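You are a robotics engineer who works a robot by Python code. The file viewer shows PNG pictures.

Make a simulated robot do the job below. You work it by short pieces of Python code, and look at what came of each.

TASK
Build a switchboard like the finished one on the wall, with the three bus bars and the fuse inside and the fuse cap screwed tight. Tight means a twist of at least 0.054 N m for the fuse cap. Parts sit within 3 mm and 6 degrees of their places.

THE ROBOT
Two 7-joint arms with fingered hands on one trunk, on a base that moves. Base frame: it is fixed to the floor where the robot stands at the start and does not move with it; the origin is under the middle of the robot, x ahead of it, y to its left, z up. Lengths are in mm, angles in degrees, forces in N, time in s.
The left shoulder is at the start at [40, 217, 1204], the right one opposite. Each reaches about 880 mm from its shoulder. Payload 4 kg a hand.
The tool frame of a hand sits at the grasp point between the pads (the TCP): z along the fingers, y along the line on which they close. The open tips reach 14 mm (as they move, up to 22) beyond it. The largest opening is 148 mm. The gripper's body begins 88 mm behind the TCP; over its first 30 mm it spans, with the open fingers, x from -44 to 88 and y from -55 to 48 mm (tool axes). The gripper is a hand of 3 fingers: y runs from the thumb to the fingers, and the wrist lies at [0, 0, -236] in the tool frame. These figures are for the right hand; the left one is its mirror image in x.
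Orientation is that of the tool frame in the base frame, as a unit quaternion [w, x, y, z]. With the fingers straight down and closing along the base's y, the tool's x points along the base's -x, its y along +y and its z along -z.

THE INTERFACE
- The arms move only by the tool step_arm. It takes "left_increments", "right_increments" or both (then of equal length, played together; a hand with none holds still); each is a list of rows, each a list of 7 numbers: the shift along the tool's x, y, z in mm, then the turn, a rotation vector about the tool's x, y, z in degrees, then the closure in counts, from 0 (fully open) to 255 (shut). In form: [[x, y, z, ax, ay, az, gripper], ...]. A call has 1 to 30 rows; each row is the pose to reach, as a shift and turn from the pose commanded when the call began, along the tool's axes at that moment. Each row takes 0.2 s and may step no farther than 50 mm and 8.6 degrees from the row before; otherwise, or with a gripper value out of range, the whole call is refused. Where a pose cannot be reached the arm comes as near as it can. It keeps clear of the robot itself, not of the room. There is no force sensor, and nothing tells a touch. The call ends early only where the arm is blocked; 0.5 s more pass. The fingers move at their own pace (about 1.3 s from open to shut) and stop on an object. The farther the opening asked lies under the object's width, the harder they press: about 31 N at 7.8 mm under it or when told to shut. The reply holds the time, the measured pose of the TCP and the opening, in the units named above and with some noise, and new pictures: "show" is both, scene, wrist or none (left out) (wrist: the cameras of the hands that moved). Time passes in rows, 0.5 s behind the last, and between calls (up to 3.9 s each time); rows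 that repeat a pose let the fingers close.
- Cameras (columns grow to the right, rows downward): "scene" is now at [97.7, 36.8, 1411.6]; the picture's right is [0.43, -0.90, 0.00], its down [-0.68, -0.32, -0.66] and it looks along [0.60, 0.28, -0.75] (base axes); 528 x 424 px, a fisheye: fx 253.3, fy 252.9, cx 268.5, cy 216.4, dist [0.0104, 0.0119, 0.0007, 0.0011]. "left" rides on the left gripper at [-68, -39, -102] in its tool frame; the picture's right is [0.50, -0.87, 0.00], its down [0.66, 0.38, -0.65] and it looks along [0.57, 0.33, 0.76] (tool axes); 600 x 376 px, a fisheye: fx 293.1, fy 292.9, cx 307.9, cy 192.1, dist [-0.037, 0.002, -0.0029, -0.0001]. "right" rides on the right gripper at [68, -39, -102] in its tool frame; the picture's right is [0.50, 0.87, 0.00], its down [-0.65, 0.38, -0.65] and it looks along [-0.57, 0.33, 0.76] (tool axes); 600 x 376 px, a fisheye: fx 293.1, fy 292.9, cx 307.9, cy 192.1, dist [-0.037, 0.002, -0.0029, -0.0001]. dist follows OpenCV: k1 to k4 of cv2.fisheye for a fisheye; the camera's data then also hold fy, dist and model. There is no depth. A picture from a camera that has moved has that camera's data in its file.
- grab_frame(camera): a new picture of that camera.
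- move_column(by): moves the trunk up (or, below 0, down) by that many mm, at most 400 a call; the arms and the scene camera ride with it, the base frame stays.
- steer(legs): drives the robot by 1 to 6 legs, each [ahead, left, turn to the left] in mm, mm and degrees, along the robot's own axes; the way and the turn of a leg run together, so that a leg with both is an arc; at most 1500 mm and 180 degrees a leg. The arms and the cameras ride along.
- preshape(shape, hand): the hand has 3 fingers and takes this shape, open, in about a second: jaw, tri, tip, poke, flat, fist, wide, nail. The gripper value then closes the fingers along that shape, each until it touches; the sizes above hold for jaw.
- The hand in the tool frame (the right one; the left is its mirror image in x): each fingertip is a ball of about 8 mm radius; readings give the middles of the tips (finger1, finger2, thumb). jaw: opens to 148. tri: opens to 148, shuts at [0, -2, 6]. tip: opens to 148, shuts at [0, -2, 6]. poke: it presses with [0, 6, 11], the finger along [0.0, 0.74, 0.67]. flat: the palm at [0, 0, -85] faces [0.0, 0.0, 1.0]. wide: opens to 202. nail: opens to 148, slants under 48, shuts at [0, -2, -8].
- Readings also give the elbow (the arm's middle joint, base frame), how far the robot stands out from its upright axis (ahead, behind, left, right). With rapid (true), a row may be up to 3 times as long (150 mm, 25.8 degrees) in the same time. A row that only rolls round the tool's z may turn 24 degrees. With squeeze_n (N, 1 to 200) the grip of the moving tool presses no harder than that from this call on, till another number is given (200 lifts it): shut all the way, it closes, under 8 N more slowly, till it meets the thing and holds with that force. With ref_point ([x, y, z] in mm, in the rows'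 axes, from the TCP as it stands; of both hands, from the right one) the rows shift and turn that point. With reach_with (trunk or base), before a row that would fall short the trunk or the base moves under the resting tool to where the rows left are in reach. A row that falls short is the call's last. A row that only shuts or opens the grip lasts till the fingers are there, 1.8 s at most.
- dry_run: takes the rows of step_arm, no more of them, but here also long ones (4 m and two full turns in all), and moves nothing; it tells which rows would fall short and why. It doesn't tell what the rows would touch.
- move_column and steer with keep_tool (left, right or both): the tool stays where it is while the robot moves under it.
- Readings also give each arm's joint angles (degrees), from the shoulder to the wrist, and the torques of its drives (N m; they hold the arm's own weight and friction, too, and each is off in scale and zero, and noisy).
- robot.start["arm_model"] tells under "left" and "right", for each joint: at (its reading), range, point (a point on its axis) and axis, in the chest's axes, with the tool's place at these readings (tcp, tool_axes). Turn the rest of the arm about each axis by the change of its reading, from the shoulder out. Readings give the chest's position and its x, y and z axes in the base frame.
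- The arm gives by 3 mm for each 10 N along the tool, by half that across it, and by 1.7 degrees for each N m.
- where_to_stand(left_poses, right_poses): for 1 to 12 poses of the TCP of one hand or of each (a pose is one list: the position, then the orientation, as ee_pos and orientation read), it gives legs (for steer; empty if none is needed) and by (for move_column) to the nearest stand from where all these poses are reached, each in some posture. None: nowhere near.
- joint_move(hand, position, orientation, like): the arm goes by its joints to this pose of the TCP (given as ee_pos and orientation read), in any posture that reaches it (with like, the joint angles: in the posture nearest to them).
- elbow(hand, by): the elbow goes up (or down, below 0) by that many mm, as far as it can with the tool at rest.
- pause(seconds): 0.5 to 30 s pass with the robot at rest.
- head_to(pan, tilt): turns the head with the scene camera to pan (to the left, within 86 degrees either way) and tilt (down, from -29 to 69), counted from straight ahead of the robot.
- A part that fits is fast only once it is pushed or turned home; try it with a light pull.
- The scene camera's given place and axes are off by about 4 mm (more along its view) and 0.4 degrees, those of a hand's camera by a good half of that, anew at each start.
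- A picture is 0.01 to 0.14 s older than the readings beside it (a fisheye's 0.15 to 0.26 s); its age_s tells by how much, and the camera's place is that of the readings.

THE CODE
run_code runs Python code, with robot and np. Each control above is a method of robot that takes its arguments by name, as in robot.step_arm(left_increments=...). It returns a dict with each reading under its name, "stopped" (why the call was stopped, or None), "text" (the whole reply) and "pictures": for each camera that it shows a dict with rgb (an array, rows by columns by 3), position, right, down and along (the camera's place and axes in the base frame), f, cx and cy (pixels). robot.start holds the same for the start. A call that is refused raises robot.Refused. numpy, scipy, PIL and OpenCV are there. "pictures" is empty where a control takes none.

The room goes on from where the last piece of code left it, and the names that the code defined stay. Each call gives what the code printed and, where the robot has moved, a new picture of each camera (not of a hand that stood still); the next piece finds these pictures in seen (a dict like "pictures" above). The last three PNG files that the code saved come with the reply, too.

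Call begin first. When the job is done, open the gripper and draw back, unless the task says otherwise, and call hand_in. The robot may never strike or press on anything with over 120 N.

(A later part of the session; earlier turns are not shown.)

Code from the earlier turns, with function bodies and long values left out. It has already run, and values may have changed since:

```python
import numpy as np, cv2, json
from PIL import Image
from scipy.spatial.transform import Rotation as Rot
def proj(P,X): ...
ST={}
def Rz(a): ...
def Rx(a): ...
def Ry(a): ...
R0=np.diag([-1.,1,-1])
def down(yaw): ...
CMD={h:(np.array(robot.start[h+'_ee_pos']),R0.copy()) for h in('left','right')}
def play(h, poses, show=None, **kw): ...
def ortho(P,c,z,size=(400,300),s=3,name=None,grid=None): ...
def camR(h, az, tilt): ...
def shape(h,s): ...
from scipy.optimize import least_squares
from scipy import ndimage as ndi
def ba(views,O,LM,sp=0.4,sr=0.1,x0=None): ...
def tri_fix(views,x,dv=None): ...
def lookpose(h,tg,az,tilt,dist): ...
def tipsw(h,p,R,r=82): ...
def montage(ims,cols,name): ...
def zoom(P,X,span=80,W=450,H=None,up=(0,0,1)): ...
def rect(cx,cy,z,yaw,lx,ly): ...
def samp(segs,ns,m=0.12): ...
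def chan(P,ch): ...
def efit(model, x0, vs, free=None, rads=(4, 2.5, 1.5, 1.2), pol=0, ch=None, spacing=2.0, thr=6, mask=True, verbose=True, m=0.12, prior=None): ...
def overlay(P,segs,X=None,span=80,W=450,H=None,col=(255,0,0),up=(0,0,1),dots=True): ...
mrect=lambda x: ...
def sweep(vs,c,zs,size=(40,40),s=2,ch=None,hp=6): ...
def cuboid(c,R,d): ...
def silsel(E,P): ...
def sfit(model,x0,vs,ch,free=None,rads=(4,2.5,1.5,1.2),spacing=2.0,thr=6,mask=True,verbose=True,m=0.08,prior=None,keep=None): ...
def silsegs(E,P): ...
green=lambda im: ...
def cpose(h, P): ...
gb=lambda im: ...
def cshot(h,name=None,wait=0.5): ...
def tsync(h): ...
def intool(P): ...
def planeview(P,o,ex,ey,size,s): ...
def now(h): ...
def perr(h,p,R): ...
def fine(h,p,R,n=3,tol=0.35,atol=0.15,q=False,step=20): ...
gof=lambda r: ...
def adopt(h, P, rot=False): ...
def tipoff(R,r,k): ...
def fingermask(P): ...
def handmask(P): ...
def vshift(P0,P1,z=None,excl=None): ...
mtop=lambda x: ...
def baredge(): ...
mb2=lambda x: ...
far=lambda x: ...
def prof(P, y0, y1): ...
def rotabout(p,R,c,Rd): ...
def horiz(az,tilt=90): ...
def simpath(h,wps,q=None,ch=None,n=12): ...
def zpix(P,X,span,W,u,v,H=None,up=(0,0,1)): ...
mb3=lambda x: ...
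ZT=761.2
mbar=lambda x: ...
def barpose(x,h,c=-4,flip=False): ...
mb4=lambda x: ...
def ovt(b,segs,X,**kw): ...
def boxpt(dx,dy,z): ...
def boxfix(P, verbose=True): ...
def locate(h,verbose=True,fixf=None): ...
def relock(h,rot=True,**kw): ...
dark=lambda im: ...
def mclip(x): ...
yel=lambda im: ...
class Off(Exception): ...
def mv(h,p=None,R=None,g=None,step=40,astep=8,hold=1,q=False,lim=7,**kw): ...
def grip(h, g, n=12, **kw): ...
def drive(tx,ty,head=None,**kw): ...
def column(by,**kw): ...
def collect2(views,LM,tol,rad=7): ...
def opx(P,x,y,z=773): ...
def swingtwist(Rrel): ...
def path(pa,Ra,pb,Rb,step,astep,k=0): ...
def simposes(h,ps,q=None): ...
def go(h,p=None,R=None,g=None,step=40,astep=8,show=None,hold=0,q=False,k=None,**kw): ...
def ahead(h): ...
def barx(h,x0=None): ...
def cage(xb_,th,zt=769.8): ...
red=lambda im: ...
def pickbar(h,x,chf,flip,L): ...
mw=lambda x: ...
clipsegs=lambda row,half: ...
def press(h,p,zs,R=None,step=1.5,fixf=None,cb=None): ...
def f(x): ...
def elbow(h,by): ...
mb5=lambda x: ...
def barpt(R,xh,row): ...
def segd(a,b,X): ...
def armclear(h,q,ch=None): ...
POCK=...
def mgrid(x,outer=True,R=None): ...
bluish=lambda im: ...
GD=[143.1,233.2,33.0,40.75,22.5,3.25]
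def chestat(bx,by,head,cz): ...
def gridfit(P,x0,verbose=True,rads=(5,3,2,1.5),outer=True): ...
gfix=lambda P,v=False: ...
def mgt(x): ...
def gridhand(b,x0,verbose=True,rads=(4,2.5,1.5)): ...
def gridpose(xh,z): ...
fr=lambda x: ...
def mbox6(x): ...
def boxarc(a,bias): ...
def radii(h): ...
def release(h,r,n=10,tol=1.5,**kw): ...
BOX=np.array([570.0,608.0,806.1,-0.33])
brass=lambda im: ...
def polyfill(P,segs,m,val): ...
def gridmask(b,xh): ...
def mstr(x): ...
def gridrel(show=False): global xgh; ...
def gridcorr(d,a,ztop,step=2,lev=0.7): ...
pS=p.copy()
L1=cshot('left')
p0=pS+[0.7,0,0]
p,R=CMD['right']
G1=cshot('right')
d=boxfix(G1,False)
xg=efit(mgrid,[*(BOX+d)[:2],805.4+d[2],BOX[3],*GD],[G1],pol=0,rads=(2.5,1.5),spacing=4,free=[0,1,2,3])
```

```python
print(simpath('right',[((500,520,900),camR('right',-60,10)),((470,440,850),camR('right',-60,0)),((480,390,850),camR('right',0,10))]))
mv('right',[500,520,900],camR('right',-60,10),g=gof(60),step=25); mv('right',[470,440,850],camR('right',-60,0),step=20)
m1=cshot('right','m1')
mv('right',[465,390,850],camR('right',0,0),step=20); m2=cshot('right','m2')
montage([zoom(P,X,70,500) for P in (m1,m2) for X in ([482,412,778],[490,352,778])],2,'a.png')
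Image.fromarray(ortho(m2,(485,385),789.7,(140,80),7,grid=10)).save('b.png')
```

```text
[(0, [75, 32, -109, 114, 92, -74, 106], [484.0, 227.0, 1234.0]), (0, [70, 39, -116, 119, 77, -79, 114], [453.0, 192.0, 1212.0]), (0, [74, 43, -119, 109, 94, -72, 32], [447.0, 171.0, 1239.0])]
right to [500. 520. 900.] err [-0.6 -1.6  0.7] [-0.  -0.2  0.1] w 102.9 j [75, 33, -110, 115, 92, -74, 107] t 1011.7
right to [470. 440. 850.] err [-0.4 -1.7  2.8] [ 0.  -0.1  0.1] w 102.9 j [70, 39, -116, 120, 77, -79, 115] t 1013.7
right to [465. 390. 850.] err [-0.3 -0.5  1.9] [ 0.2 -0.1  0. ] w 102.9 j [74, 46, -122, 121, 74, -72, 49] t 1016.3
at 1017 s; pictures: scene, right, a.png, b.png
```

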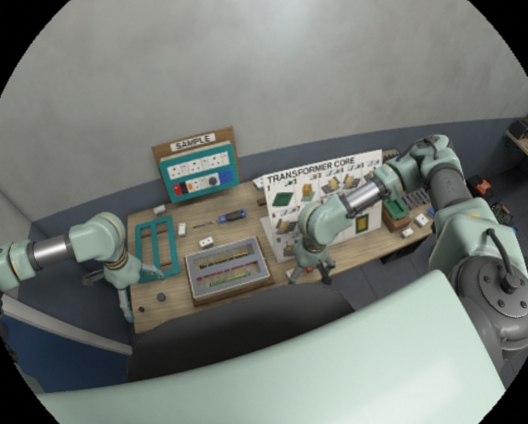

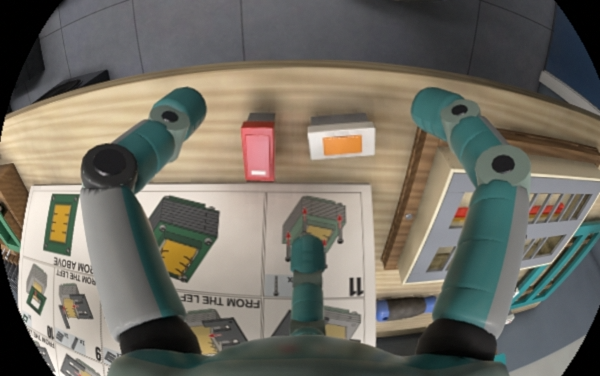

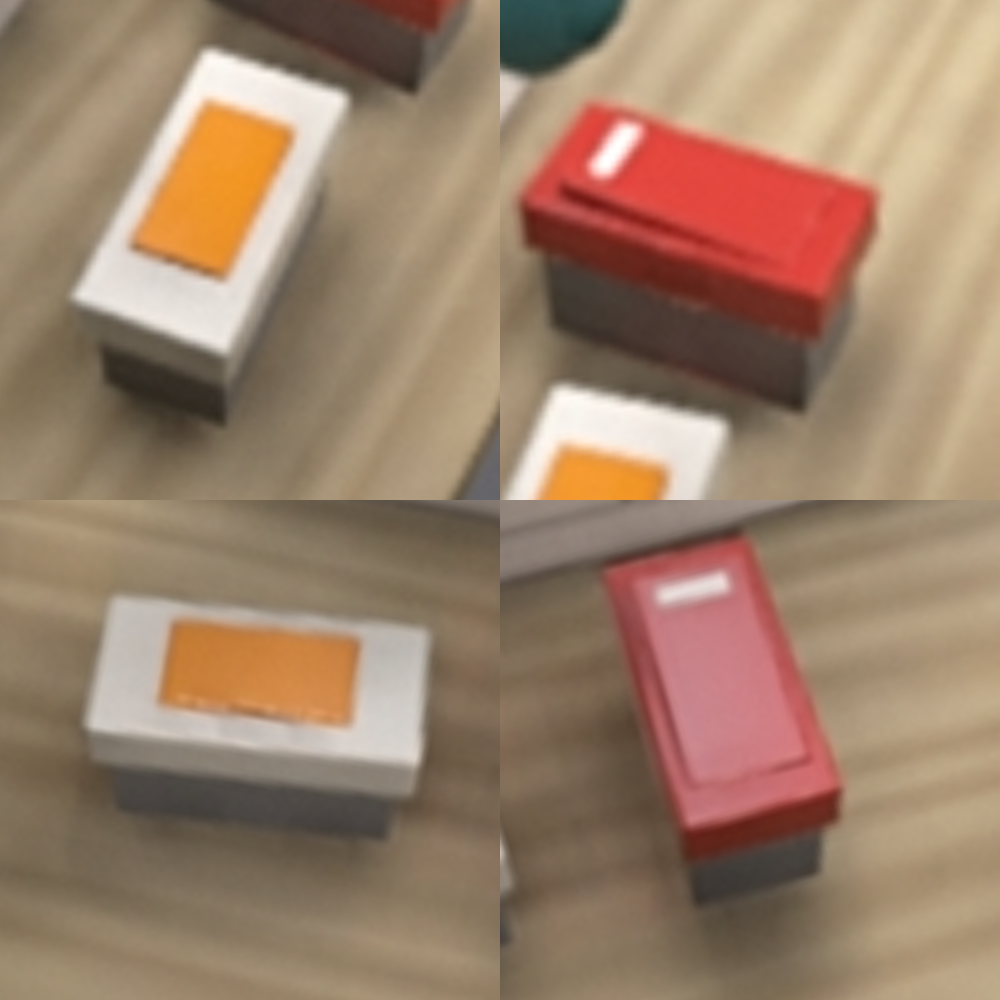

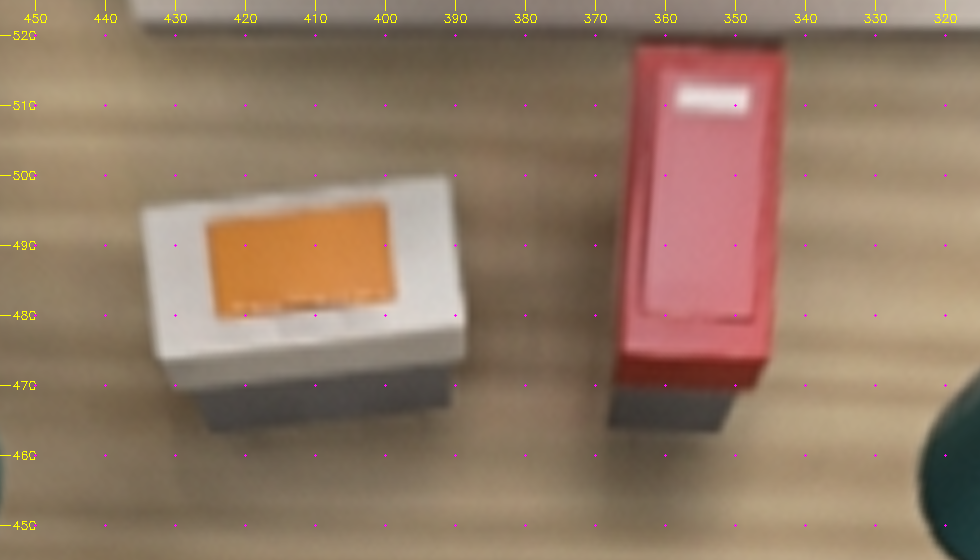

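```python
def boxhit(o,X,c,R,d,eps=0.15):
    # does the ray o->X pass through the box before X?
    O=(o-c)@R; D=(X-o)@R; h=np.array(d)/2-eps
    with np.errstate(divide='ignore',invalid='ignore'):
        t1=(-h-O)/D; t2=(h-O)/D
    tn=np.minimum(t1,t2).max(1); tf=np.maximum(t1,t2).min(1)
    return (tn<tf)&(tn<1)&(tf>0)
def edgepts(bx,ns=None,spacing=1.5,m=0.1):
    E=[e for c,R,d in bx for e in cuboid(c,R,d)]
    if ns is None: ns=[int(np.clip(np.linalg.norm(e[1]-e[0])/spacing,4,30)) for e in E]
    X=np.concatenate([e[0]+np.linspace(m,1-m,n)[:,None]*(e[1]-e[0]) for e,n in zip(E,ns)])
    return X,E,ns
def vfit(model,x0,vs,free=None,rads=(3,2,1.3),thr=8,prior=None,occ=(),verbose=True,extra=None,wts=None,ret=False):
    x=np.array(x0,float); free=list(range(len(x))) if free is None else list(free)
    G=[cv2.GaussianBlur(P['rgb'].astype(np.float32),(0,0),0.6) for P in vs]; M=[handmask(P) for P in vs]
    _,_,ns=edgepts(model(x,0))
    for rad in rads:
        obs=[]
        for i,(P,g,mk) in enumerate(zip(vs,G,M)):
            bx=model(x,i); X,E,_=edgepts(bx,ns); o=P['position']
            D=np.repeat([(e[1]-e[0])/np.linalg.norm(e[1]-e[0]) for e in E],ns,0); n1=np.repeat([e[2] for e in E],ns,0); n2=np.repeat([e[3] for e in E],ns,0)
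            v=o-X; v/=np.linalg.norm(v,axis=1)[:,None]; f1=(v*n1).sum(1); f2=(v*n2).sum(1)
            ok=(np.maximum(f1,f2)>0.05)&~((np.minimum(f1,f2)>-0.03)&(np.minimum(f1,f2)<0.15))
            for c,R,d in list(bx)+list(occ): ok&=~boxhit(o,X,c,R,d)
            for k,(c,R,d) in enumerate(bx):   # keep away from the silhouette of other boxes
                own=np.repeat(np.arange(len(E))//12==k,ns); ok&=own|~boxhit(o,X,c,R,np.array(d)+1.8)
            if extra: ok&=extra(X)
            uv=proj(P,X); t=proj(P,X+D*0.5)-uv; t/=np.linalg.norm(t,axis=1)[:,None]+1e-9; n=np.stack([t[:,1],-t[:,0]],1)
            s=np.arange(-rad-0.5,rad+0.51,0.25); pts=uv[:,None]+s[None,:,None]*n[:,None]
            pr=np.stack([ndi.map_coordinates(g[...,k],[pts[...,1],pts[...,0]],order=1,mode='nearest') for k in range(3)],-1)
            gr=np.linalg.norm(pr[:,4:]-pr[:,:-4],axis=-1)/1.732; ss=s[2:-2]
            j=(gr*np.exp(-ss**2/(2*(1.2*rad)**2))).argmax(1); gm=gr[np.arange(len(j)),j]; vis=ok.copy(); ok&=(gm>thr*0.5)&(j>0)&(j<len(ss)-1)
            H,W=mk.shape; ok&=(uv[:,0]>3)&(uv[:,0]<W-4)&(uv[:,1]>3)&(uv[:,1]<H-4)&(np.hypot(uv[:,0]-P['cx'],uv[:,1]-P['cy'])<285)
            ok&=~mk[np.clip(uv[:,1].astype(int),0,H-1),np.clip(uv[:,0].astype(int),0,W-1)]
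            w=np.clip(gr-0.6*gm[:,None],0,None)*(np.abs(np.arange(len(ss))[None]-j[:,None])<=4); off=(w*ss).sum(1)/(w.sum(1)+1e-9)
            obs.append((ok,(uv+off[:,None]*n)[ok],n[ok],np.clip(gm[ok]/(2*thr),0,1),X,vis))
        def f(z):
            y=x.copy(); y[free]=z
            r=[((proj(P,edgepts(model(y,i),ns)[0][o[0]])-o[1])*o[2]).sum(1)*o[3] for i,(P,o) in enumerate(zip(vs,obs))]
            r.append((z-np.array(x0,float)[free])*(0.02 if prior is None else np.array(prior)[free])); return np.concatenate(r)
        s=least_squares(f,x[free],loss='cauchy',f_scale=0.5); x[free]=s.x
    if verbose: print('vfit',np.round(x,2).tolist(),'n',[(int(o[0].sum()),int(o[5].sum())) for o in obs],'med',round(float(np.median(np.abs(s.fun))),2))
    vfit.pts=[edgepts(model(x,i),ns)[0][o[0]] for i,o in enumerate(obs)]
    return x
def ovp(P,pts,X,span=70,W=500,up=(0,0,1)):
    im=zoom(P,X,span,W,W,up).copy(); o=np.array(P['position']);a=np.array(X,float)-o;dist=np.linalg.norm(a);a/=dist
    r=np.cross(a,up);r/=np.linalg.norm(r);d=np.cross(a,r); f=W/2/(span/2/dist)
    for q in pts-o: cv2.circle(im,(int(round((W/2+f*(q@r)/(q@a))*8)),int(round((W/2+f*(q@d)/(q@a))*8))),9,(0,255,0),-1,cv2.LINE_AA,3)
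    return im
def modboxes(c,R,D):
    CL,CW,CT,BL,BW,HH=D; c=np.array(c,float)
    return [(c-R[:,2]*CT/2,R,[CL,CW,CT]),(c-R[:,2]*(CT+HH)/2,R,[BL,BW,HH-CT])]
def mm(x,i): return modboxes(np.array([x[0],x[1],ZT+x[8]])+(x[9:12] if i else 0),Rz(x[2]),x[3:9])
ims=[]
for x0 in ([487,411.7,96,44,22,8,40,18.5,28.5,-2,0,0],[496,354.7,-2.5,44,22,8,40,18.5,28.5,-2,0,0]):
    x=vfit(mm,x0,[m2,m1],rads=(5,3,2,1.3),prior=[.02]*9+[.3]*3)
    ims+=[ovp(P,p,[x[0],x[1],778]) for P,p in zip((m2,m1),vfit.pts)]
montage(ims,2,'a.png')
```

```text
vfit [487.71, 411.96, 96.34, 44.62, 21.86, 9.05, 40.29, 18.88, 27.0, -0.34, 0.02, 0.63] n [(164, 171), (166, 201)] med 0.09
vfit [496.85, 353.73, -2.3, 44.01, 20.78, 8.61, 39.8, 17.35, 27.18, -1.1, 2.91, 2.59] n [(131, 133), (207, 209)] med 0.16
at 1017 s; pictures: a.png
```

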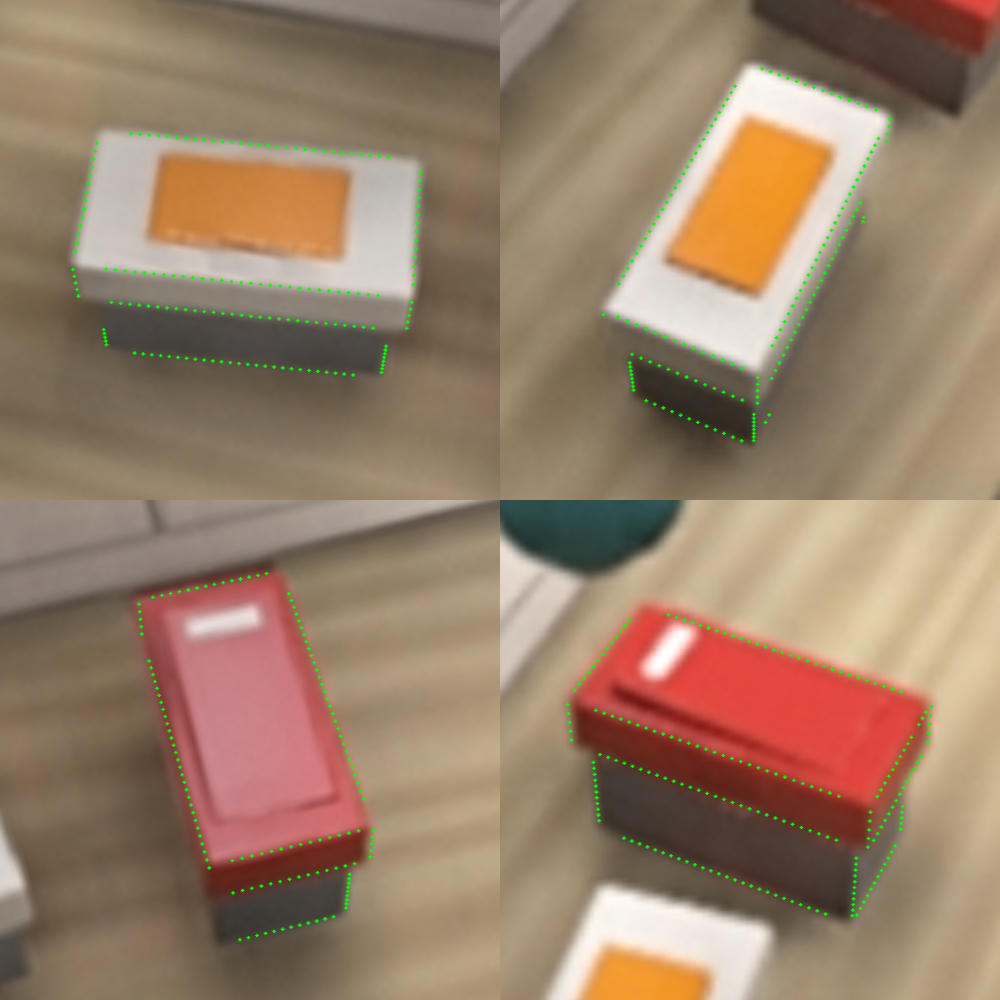

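```python
DN=[44.8,21.9,9.0,40.1,18.6,27.0]; DW=[44.8,44.4,9.0,40.1,41.1,27.0]; ZM=ZT+27.0
def modfit(P,x0,D,verbose=True,rads=(5,3,2,1.3),zp=1.5):
    # x = cx,cy,ztop,yaw on the table
    return vfit(lambda x,i:modboxes(x[:3],Rz(x[3]),D),x0,[P],rads=rads,prior=[.02,.02,zp,.02],verbose=verbose)
RM=np.array([[1.,0,0],[0,-1,0],[0,0,-1]])
def Rmod(x): return Rx(x[4])@Ry(x[5])@Rz(x[3])@RM
def modhand(b,x0,D,verbose=True,rads=(3,2,1.3),prior=(.02,.02,1.0,.02,.3,.3),**kw):
    Q=intool(b); Q['hm']=handmask(b)
    return vfit(lambda x,i:modboxes(x[:3],Rmod(x),D),x0,[Q],rads=rads,prior=prior,verbose=verbose,**kw)
def showhand(b,name='a.png',span=80,W=700):
    p,R=b['tool']; im=ovp(b,p+vfit.pts[0]@R.T,p+R@np.array([0,-5,8.]),span,W)
    if name: Image.fromarray(im).save(name)
    return im
def modapproach(h,x,D,yaw,cy=-5.8,r=32,zs=(835,808),dz=1.3):
    x=np.array(x,float); dy=yaw-x[3]
    for z in zs:
        R=down(x[3]+dy); p=np.array([x[0],x[1],z])-R@np.array([0,cy,0]); mv(h,p,R,g=gof(r),step=15,q=True)
        if z==zs[0]: grip(h,gof(r))
        A=cshot(h); y=modfit(A,[x[0],x[1],ZM,x[3]],D); e=A['tool'][0]-CMD[h][0]; print('  moved',(y-x).round(1),'err',e.round(1))
        if np.hypot(*(y-x)[:2])>5: Image.fromarray(ovp(A,vfit.pts[0],[x[0],x[1],778],90,700)).save('a.png'); raise Off('module not where expected')
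        x=y; CMD[h]=(A['tool'][0].copy(),CMD[h][1])
    Image.fromarray(ovp(A,vfit.pts[0],[x[0],x[1],778],90,700)).save('b.png')
    R=down(x[3]+dy); p=np.array([x[0],x[1],x[2]+dz])-R@np.array([0,cy,0]); return x,p,R
def modgrab(h,x,p,R,D,r0=32,r1=15,sq=10,lift=25):
    mv(h,p+[0,0,8],R,step=6,q=True); mv(h,p,R,step=4,q=True)
    A=cshot(h); t=R.T@(x[:3]-p); xh=modhand(A,[*t,0,0,0],D,prior=(.02,.02,1.0,.02,3,3)); print('  open, in tool',xh.round(1))
    gs=list(range(gof(r0)+7,gof(r1),7))+[gof(r1)]*3
    play(h,[(p,R,g) for g in gs],squeeze_n=sq); print('  ',grip(h,gof(r1)).round(1).tolist())
    mv(h,p+[0,0,lift],step=6,q=True); b=cshot(h); xh=modhand(b,xh,D,rads=(5,3,2,1.3)); print('  ',ST[h+'_fingertips']); showhand(b); return xh
adopt('right',m2)
x,p,R=modapproach('right',[487.7,412,ZM,96.3],DN,-83.7); print(x,p)
xh=modgrab('right',x,p,R,DN)
```

```text
vfit [488.69, 413.1, 788.16, 95.58] n [(156, 175)] med 0.32
  moved [ 1.   1.1 -0.  -0.7] err [0.  1.2 1.7]
vfit [487.86, 413.38, 788.27, 96.32] n [(131, 163)] med 0.2
  moved [-0.8  0.3  0.1  0.7] err [ 0.7  0.5 -2.3]
[487.9 413.4 788.3  96.3] [493.6 414.  789.6]
vfit [0.23, -5.76, 0.36, -0.09, 0.11, 0.78] n [(164, 202)] med 0.11
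  open, in tool [ 0.2 -5.8  0.4 -0.1  0.1  0.8]
   [[11.0, 8.7, 1.9], [-11.4, 9.4, 2.3], [0.3, -22.2, 4.6]]
vfit [0.11, -5.27, -1.18, 1.39, -1.41, 0.81] n [(79, 202)] med 0.13
   [[11.0, 8.7, 1.9], [-11.4, 9.4, 2.3], [0.3, -22.2, 4.6]]
at 1030 s; pictures: scene, right, b.png, a.png
```

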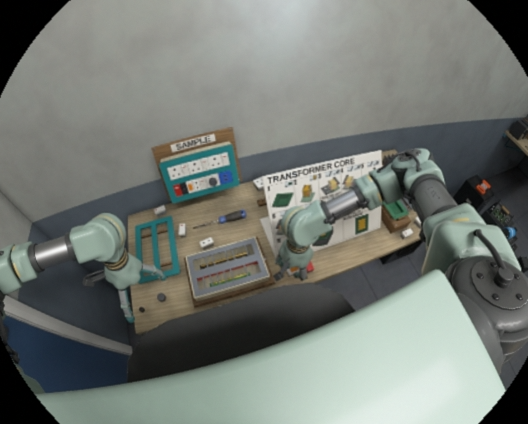

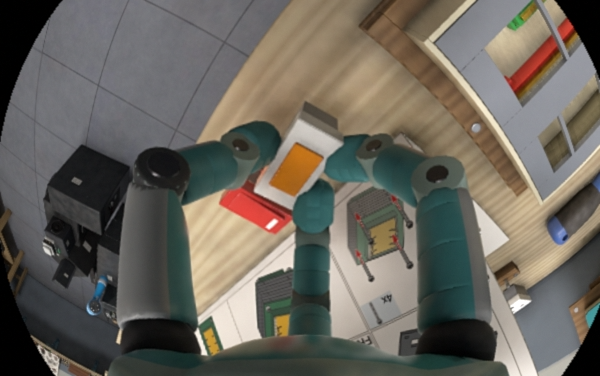

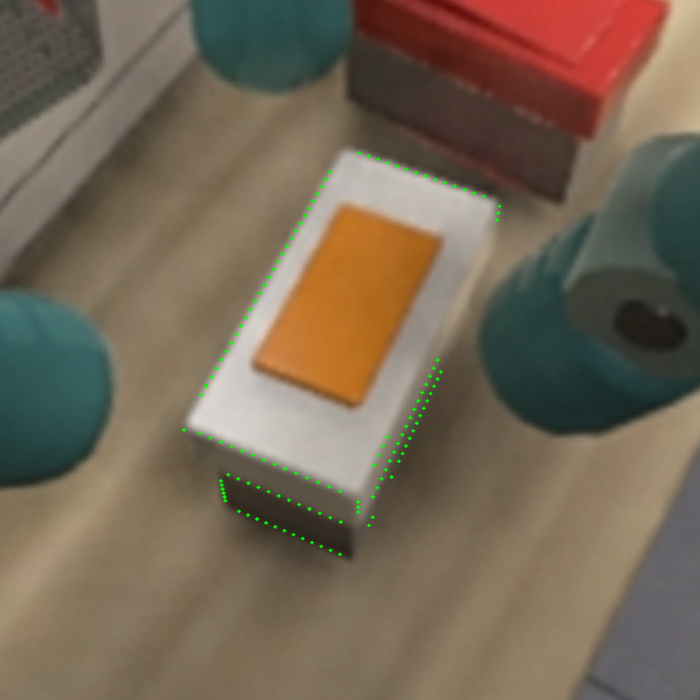

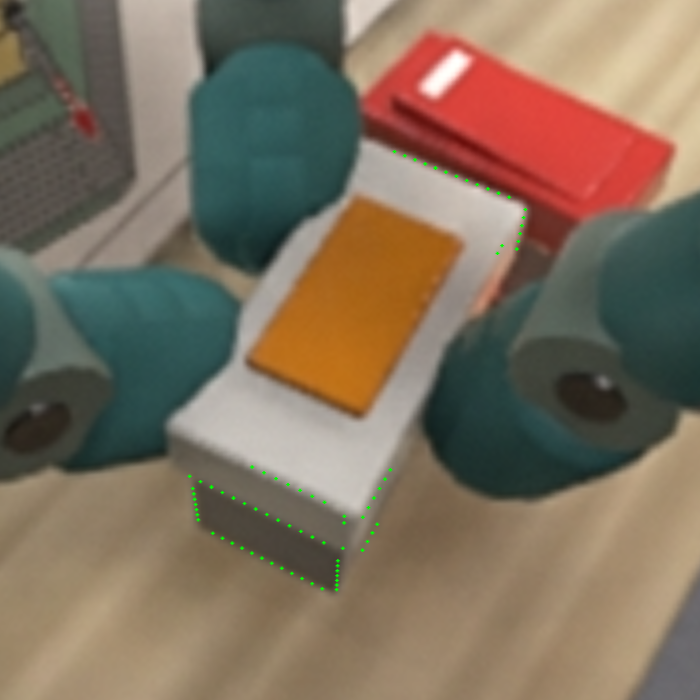

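```python
ZG=805.8; PLACED={}
def tealmask(b):
    im=cv2.GaussianBlur(b['rgb'].astype(np.float32),(0,0),1.0); r,g,bl=im[...,0],im[...,1],im[...,2]
    m=((g-r)/(g+r+10)>0.12)&((bl-r)/(bl+r+10)>0.08)&((bl-g)/(g+bl+10)<0.10)
    return ndi.binary_dilation(m&ndi.binary_dilation(fingermask(b),iterations=4),iterations=3)
def hullmask(P,bx,dil=3):
    m=np.zeros(P['rgb'].shape[:2],np.uint8)
    for c,R,d in bx:
        X=np.concatenate([np.linspace(e[0],e[1],5) for e in cuboid(c,R,d)]); v=X-P['position']
        if ((v@P['along'])/np.linalg.norm(v,axis=1)).min()<0: continue
        cv2.fillConvexPoly(m,cv2.convexHull(np.round(proj(P,X)).astype(np.int32)),1)
    return ndi.binary_dilation(m>0,iterations=dil)
def pock(k,z=ZG): r,u,n=POCK[k]; return boxpt(33*r,22.5*u,z)
def capbox(k,x=None):
    x=BOX if x is None else x; r,u,n=POCK[k]; R=Rz(x[3]); return (np.array(x[:3])+R@np.array([33*r,22.5*u,ZG-806.1+4.5]),R,[44.8,22.5*n-0.5,9.0])
def mboxg(x):
    R=Rz(x[3]); c=np.array(x[:3]); S=rect(0,0,0,0,149.85,240.05)
    for k,(r,u,n) in POCK.items():
        if k not in PLACED: S+=[(b,a) for a,b in rect(r*33,u*22.5,ZG-806.1,0,40.75,n*22.5-3.25)]
    return [(c+R@a,c+R@b) for a,b in S]
def boxloc(b,held=(),x0=None,verbose=False,rads=(4,2.5,1.5)):
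    Q=dict(b); Q['hm']=fingermask(b)|hullmask(b,list(held)+[(c+[0,0,1.5],R,np.array(d)+[1,1,3]) for c,R,d in map(capbox,PLACED)],4)
    return efit(mboxg,BOX if x0 is None else x0,[Q],pol=1,rads=rads,spacing=3,thr=8,verbose=verbose,prior=[.02,.02,.1,.02])
def worldmod(b,xh): p,R=b['tool']; return p+R@xh[:3],R@Rmod(xh)
def modrel(h,k,D,show=None,flip=0):
    global xh,LASTB
    b=cshot(h); b['hm']=tealmask(b); c,Rw=worldmod(b,xh); x=boxloc(b,modboxes(c,Rw,np.array(D)+[2,2,0,2,2,1]),verbose=bool(show)); zg=x[2]-806.1+ZG
    p,R=b['tool']; Qo=b['position']
    above=lambda X:(X@R.T+p)[:,2]>zg+1.0 if c[2]-D[5]<zg-1.2 else np.ones(len(X),bool)
    occ=[(R.T@(cc-p),R.T@RR,np.array(d)+[1.5,1.5,2]) for cc,RR,d in (capbox(j,x) for j in PLACED)]
    xh=modhand(b,xh,D,verbose=bool(show),occ=occ,extra=above); c,Rw=worldmod(b,xh)
    r,u,n=POCK[k]; Rb=Rz(x[3]); o=np.array(x[:3])+Rb@np.array([33*r,22.5*u,ZG-806.1])
    bot=Rb.T@(c-Rw[:,2]*D[5]-o); top=Rb.T@(c-o); Rr=Rb.T@Rw
    if Rr[0,0]<0: Rr=Rr@Rz(180)
    a=np.degrees(Rot.from_matrix(Rr).as_rotvec())
    print('bottom',bot.round(2),'top',top.round(1),'ang',a.round(1),'| frame',(x-BOX).round(1),'err',(p-CMD[h][0]).round(1),'| xh',xh.round(1))
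    if show:
        pts=np.concatenate([p+vfit.pts[0]@R.T]+[np.linspace(s,e,int(np.linalg.norm(e-s)/1.5)+2) for s,e in mboxg(x)]); Image.fromarray(ovp(b,pts,o+[0,0,8],110,900)).save(show)
    LASTB=b; return bot,a,b
def modpose(k,xh,zb,yawoff=0):
    Rw=Rz(BOX[3]+yawoff); R=Rw@Rmod(xh).T; c=pock(k)+[0,0,zb+27]; return c-R@xh[:3],R
def modcorr(h,bot,a,target,D,gain=1,ag=(0.7,0.7,1),step=3,tilt=(0,0,0)):
    p,R=CMD[h]; cb=xh[:3]-Rmod(xh)[:,2]*D[5]; c=p+R@cb
    R2=Rot.from_rotvec(-np.radians((a-np.array(tilt))*np.array(ag))).as_matrix()@R; d=(bot-np.array(target))*np.array([gain,gain,1])
    return go(h,c-Rz(BOX[3])@d-R2@cb,R2,step=step,astep=2,hold=1,q=True)
p,R=CMD['right']; mv('right',[p[0],p[1],880],step=20)
p,R=modpose('IND',xh,30,180); print(p,np.degrees(np.arctan2(*(R@R0.T)[[1,0],0])))
mv('right',[p[0],p[1],880],R,step=25); mv('right',p,R,step=15)
bot,a,b=modrel('right','IND',DN,'a.png')
```

```text
right to [493.6 414.  880. ] err [0.3 0.  0.9] [-0.2  0.   0.2] w 30.3 j [74, 43, -115, 120, 82, -79, 102] t 1030.8
[537.2 658.4 861.5] 1.1134265713818696
right to [537.2 658.4 880. ] err [0.4 2.1 0.6] [ 0.1  0.  -0.1] w 30.2 j [75, 4, -111, 92, 96, -84, 29] t 1033.7
right to [537.2 658.4 861.5] err [0.5 0.8 0.3] [ 0.1  0.1 -0. ] w 30.2 j [72, 3, -112, 90, 94, -83, 27] t 1035.3
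fit [570.66, 608.58, 806.15, -0.35] n [344] of 724 med 0.16
vfit [0.36, -6.43, -1.4, -0.39, -5.53, 0.76] n [(81, 128)] med 0.16
bottom [-0.1 -0.6 29. ] top [-0.  -2.5 55.9] ang [4.2 0.1 1.9] | frame [ 0.7  0.6  0.1 -0.1] err [ 0.9 -0.8 -1.3] | xh [ 0.4 -6.4 -1.4 -0.4 -5.5  0.8]
at 1036 s; pictures: scene, right, a.png
```

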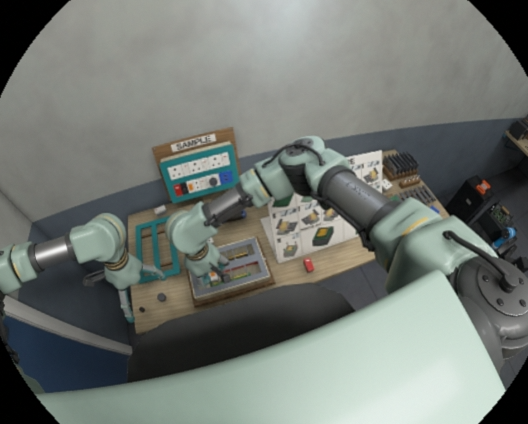

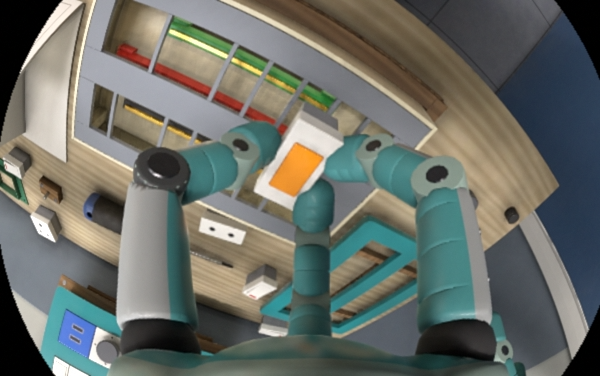

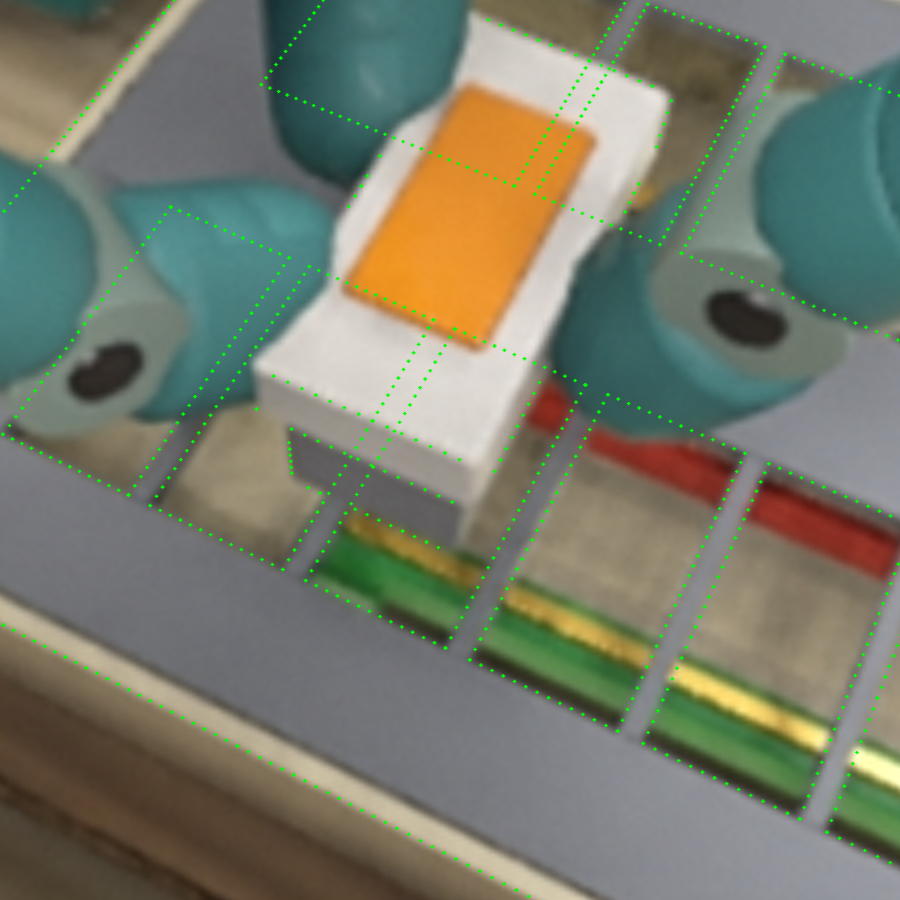

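```python
print(ST['right_fingertips'])
modcorr('right',bot,a,[0,0,12],DN,ag=(1,1,1),step=5); bot,a,b=modrel('right','IND',DN)
modcorr('right',bot,a,[0,0,5],DN); bot,a,b=modrel('right','IND',DN,'a.png'); print(ST['right_fingertips'])
mv('left',[480,830,850],camR('left',-68,-10),step=20); L1=cshot('left')
c,Rw=worldmod(b,xh); xl=vfit(lambda x,i:modboxes(x[:3],Rx(x[4])@Ry(x[5])@Rz(x[3]),DN),[*c,0,0,0],[L1],prior=[.02,.02,.5,.02,.05,.05])
Image.fromarray(ovp(L1,vfit.pts[0],pock('IND')+[0,0,15],100,800)).save('b.png')
```

```text
[[10.0, 9.2, 1.6], [-11.4, 9.4, 2.3], [0.3, -22.2, 4.6]]
bottom [-0.3  0.  12.2] top [-0.5  0.4 39.2] ang [-0.9 -0.4 -0.2] | frame [-0.5  0.7  0.5 -0.1] err [-1.  -0.4 -0.2] | xh [ 0.1 -6.2 -1.   0.1 -4.9  0.4]
fit [570.09, 608.78, 806.86, -0.36] n [340] of 724 med 0.14
vfit [0.12, -6.18, -1.04, 0.13, -4.55, 0.41] n [(83, 128)] med 0.11
bottom [0.8 0.1 5.7] top [ 0.8  0.3 32.7] ang [-0.5 -0.  -0.3] | frame [ 0.1  0.8  0.8 -0.1] err [ 0.5 -0.1  0.7] | xh [ 0.1 -6.2 -1.   0.1 -4.6  0.4]
[[10.0, 9.2, 1.6], [-11.4, 9.4, 2.3], [0.3, -22.2, 4.6]]
left to [480. 830. 850.] err [ 1.  -0.  -0.2] [ 0.1 -0.1 -0.1] w 146.6 j [55, 53, -97, 119, 72, -73, -34] t 1041.3
vfit [537.77, 660.58, 839.6, 3.1, -5.95, 1.98] n [(54, 214)] med 0.17
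at 1042 s; pictures: scene, right, left, a.png, b.png
```

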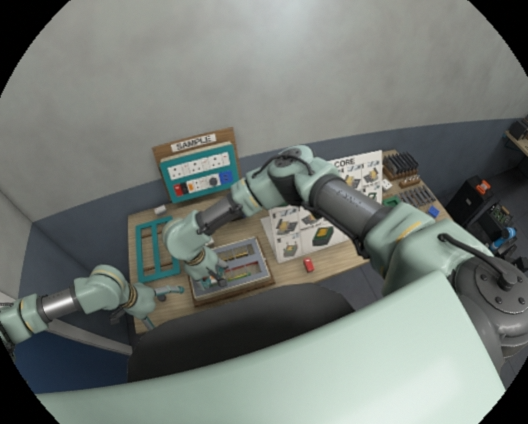

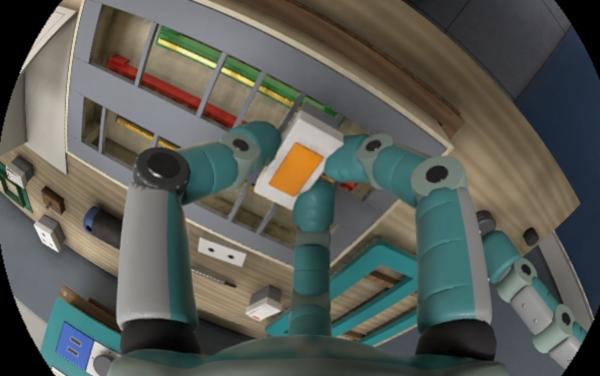

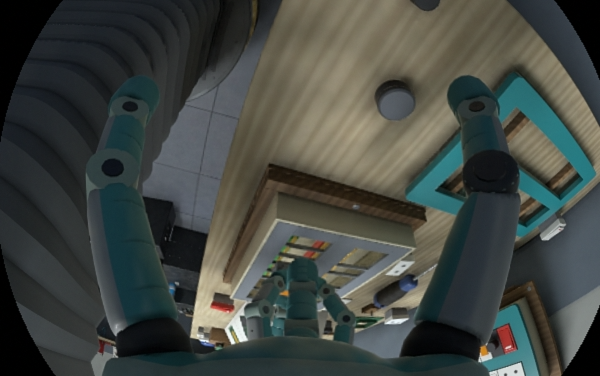

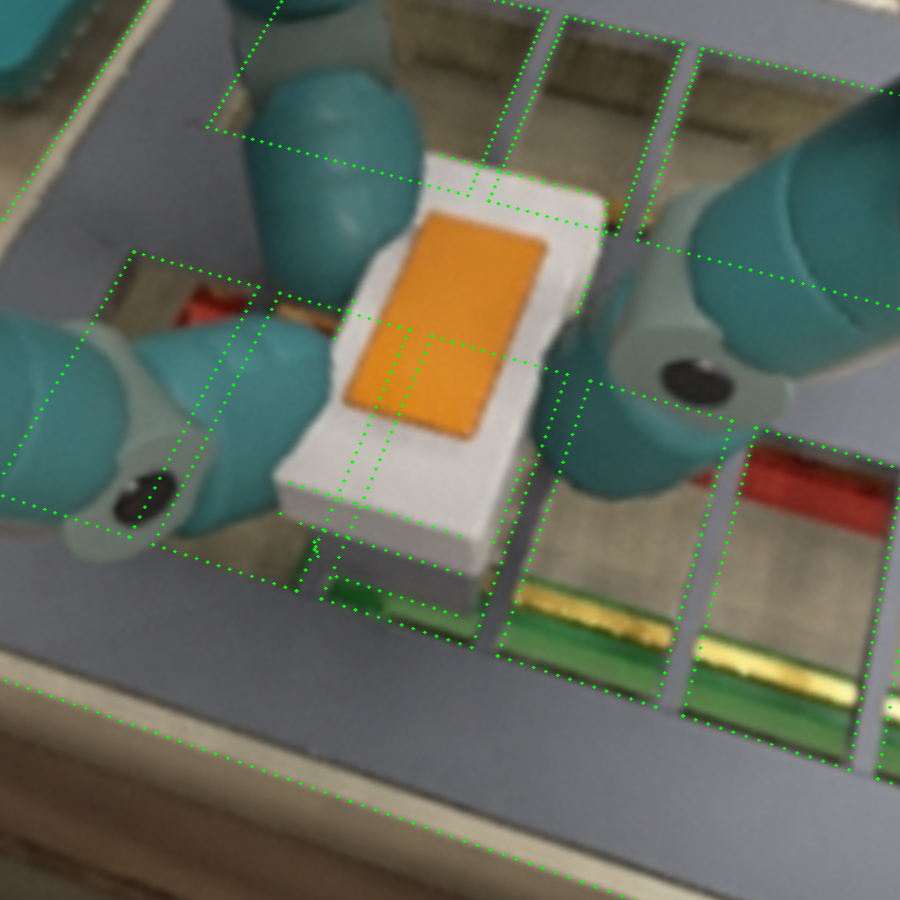

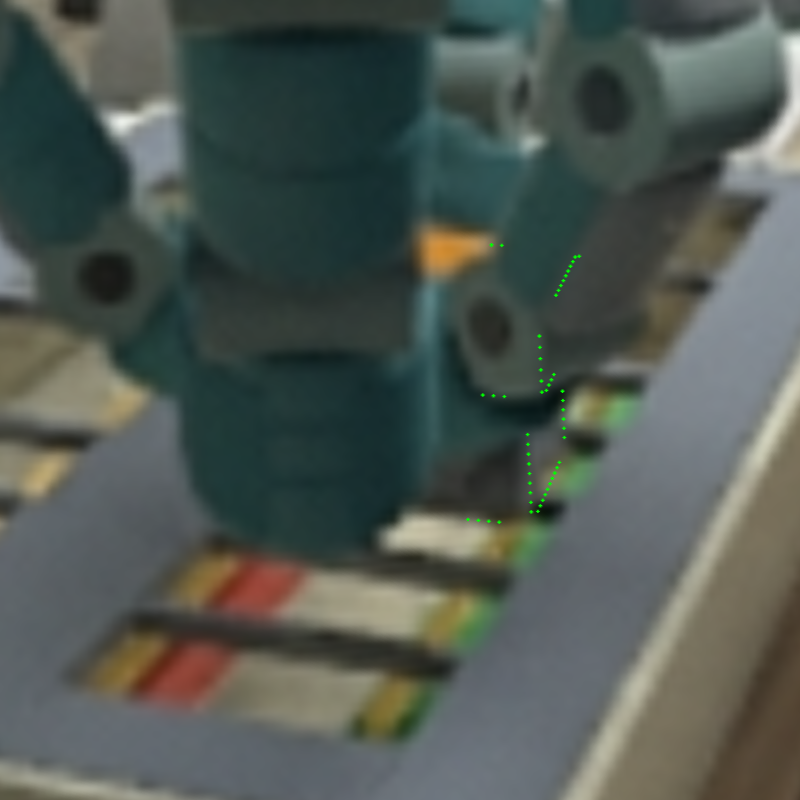

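```python
mv('left',[500,880,950],camR('left',-75,0),step=30,q=True)
modcorr('right',bot,a,[0,0,1.5],DN,gain=0.7,ag=(.3,.3,.5),step=2); bot,a,b=modrel('right','IND',DN)
modcorr('right',bot,a,[0,0,-2.0],DN,gain=0.6,ag=(.2,.2,.3),step=1); bot,a,b=modrel('right','IND',DN,'a.png'); print(ST['right_fingertips'])
```

```text
bottom [-0.8 -1.2  1.1] top [-0.8 -1.  28.1] ang [-0.4 -0.   0.2] | frame [ 0.8  0.9  1.1 -0.2] err [ 0.2 -1.   0.8] | xh [ 0.1 -6.3 -0.9 -0.3 -4.5  0.5]
fit [570.33, 609.14, 807.2, -0.41] n [328] of 724 med 0.14
vfit [0.09, -6.31, -0.91, -0.5, -4.65, 0.51] n [(71, 117)] med 0.14
bottom [ 1.   0.  -1.6] top [ 1.1  0.2 25.4] ang [-0.4  0.1  0.4] | frame [ 0.3  1.1  1.1 -0.1] err [ 1.1 -0.3  1.1] | xh [ 0.1 -6.3 -0.9 -0.5 -4.6  0.5]
[[10.0, 9.2, 1.6], [-10.2, 8.7, 2.3], [0.3, -22.2, 4.6]]
at 1046 s; pictures: scene, right, left, a.png
```

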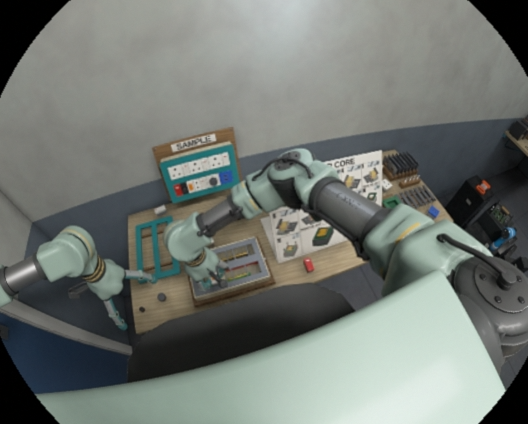

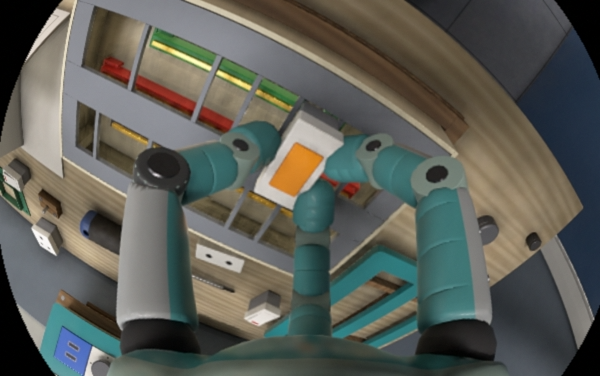

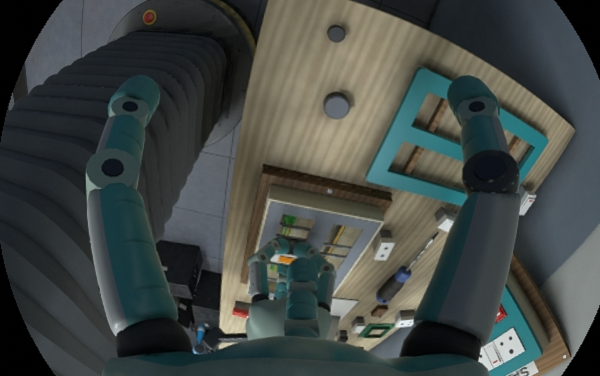

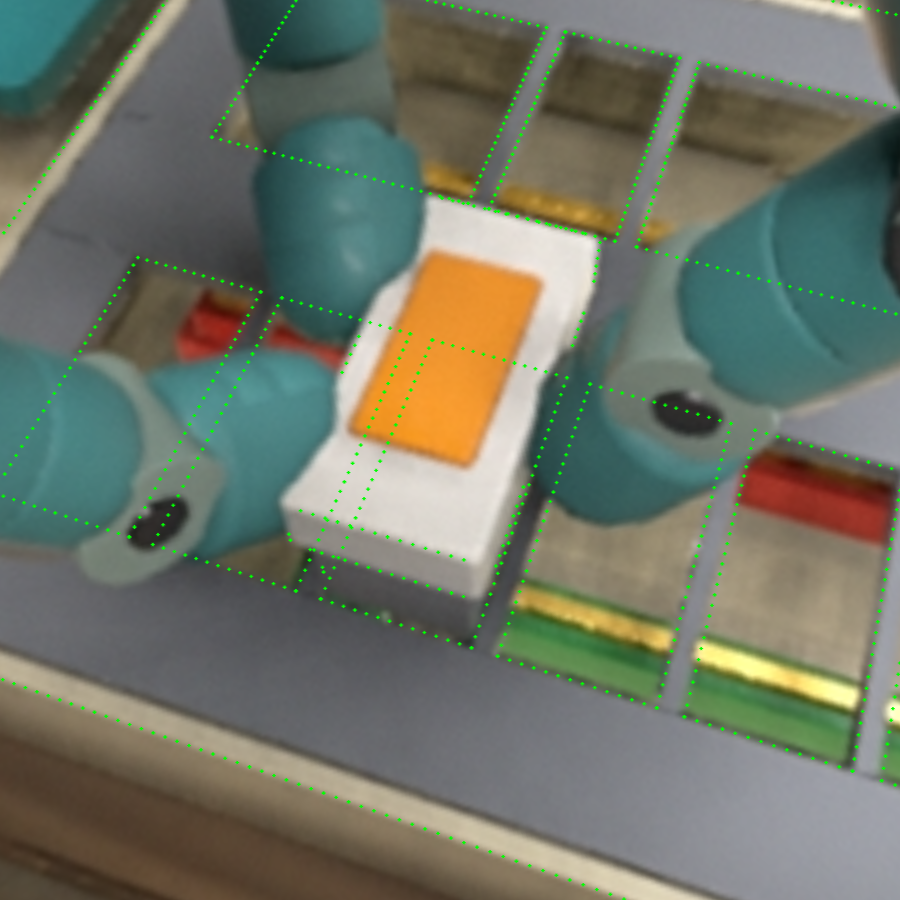

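```python
p,R=CMD['right']; go('right',p+[-0.3,0,-3],step=1,hold=1,q=True); bot,a,b=modrel('right','IND',DN,'a.png'); print(ST['right_fingertips'])
```

```text
fit [568.54, 609.62, 807.09, -0.4] n [330] of 724 med 0.14
vfit [0.01, -6.18, -0.81, -0.29, -4.47, 0.19] n [(68, 112)] med 0.1
bottom [ 0.7  0.1 -5.3] top [ 0.6  0.4 21.7] ang [-0.7 -0.3  0.1] | frame [-1.5  1.6  1.  -0.1] err [-0.9  0.3  0.4] | xh [ 0.  -6.2 -0.8 -0.3 -4.5  0.2]
[[10.0, 9.2, 1.6], [-10.2, 8.7, 2.3], [0.3, -22.2, 4.6]]
at 1048 s; pictures: scene, right, a.png
```

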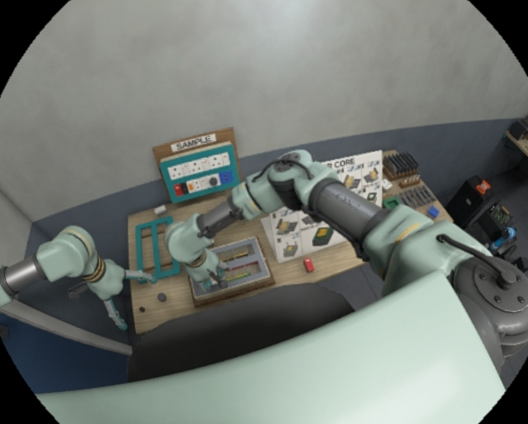

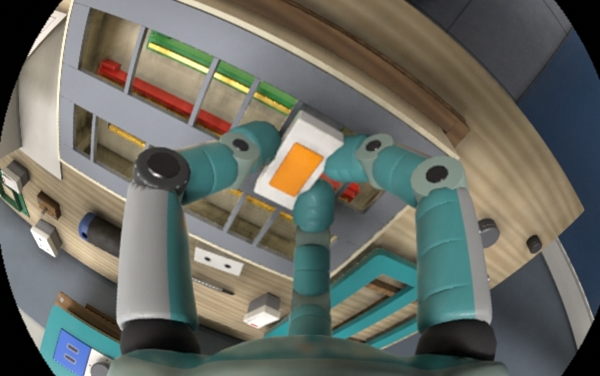

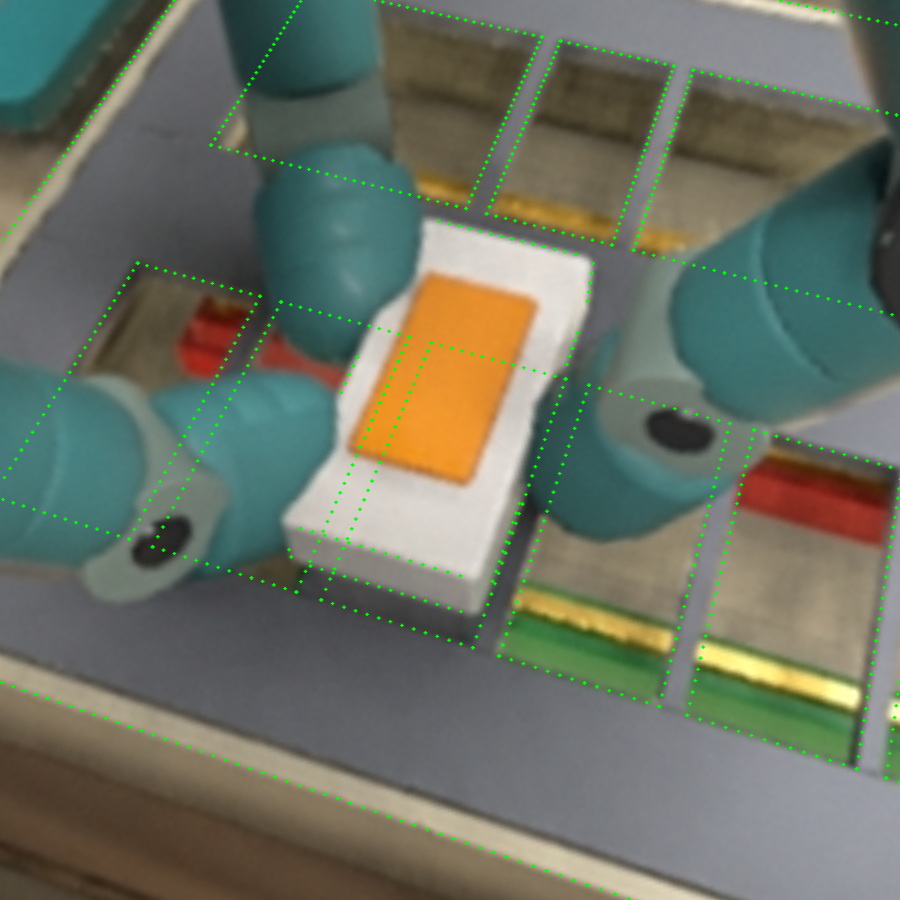

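```python
def tipsh(b,bot,D): # heights of the tip centres over the grid
    p,R=b['tool']; c,Rw=worldmod(b,xh); z0=(c-Rw[:,2]*D[5])[2]-bot[2]; return (p+b['tips']@R.T)[:,2]-z0
hgt=tipsh(b,bot,DN); print(hgt)
p,R=CMD['right']; go('right',p+[0,0,-(hgt.min()-9.5)],step=1.5,hold=1,q=True); bot,a,b=modrel('right','IND',DN); print(tipsh(b,bot,DN))
assert release('right',30)
xh[2]+=3; bot,a,b=modrel('right','IND',DN,'a.png')
```

```text
[17.9 17.4 17.8]
bottom [  1.3  -0.2 -13.2] top [ 1.1  0.2 13.8] ang [-0.9 -0.5 -0.1] | frame [ 0.1  1.6  0.5 -0.2] err [ 1.  -0.   0.1] | xh [-0.1 -6.  -0.6  0.  -4.1  0. ]
[10.2  9.7 10. ]
release [31.4 31.3 30.4] 1
fit [570.73, 608.63, 807.05, -0.43] n [333] of 724 med 0.17
vfit [-1.55, -6.42, 6.58, -1.36, -5.19, 11.48] n [(77, 104)] med 0.08
bottom [ -2.2  -0.  -15.8] top [ 3.  -0.3 10.7] ang [ 0.7 11.1  1.5] | frame [ 0.7  0.6  0.9 -0.1] err [ 2.  -0.5  4.6] | xh [-1.6 -6.4  6.6 -1.4 -5.2 11.5]
at 1054 s; pictures: scene, right, a.png
```

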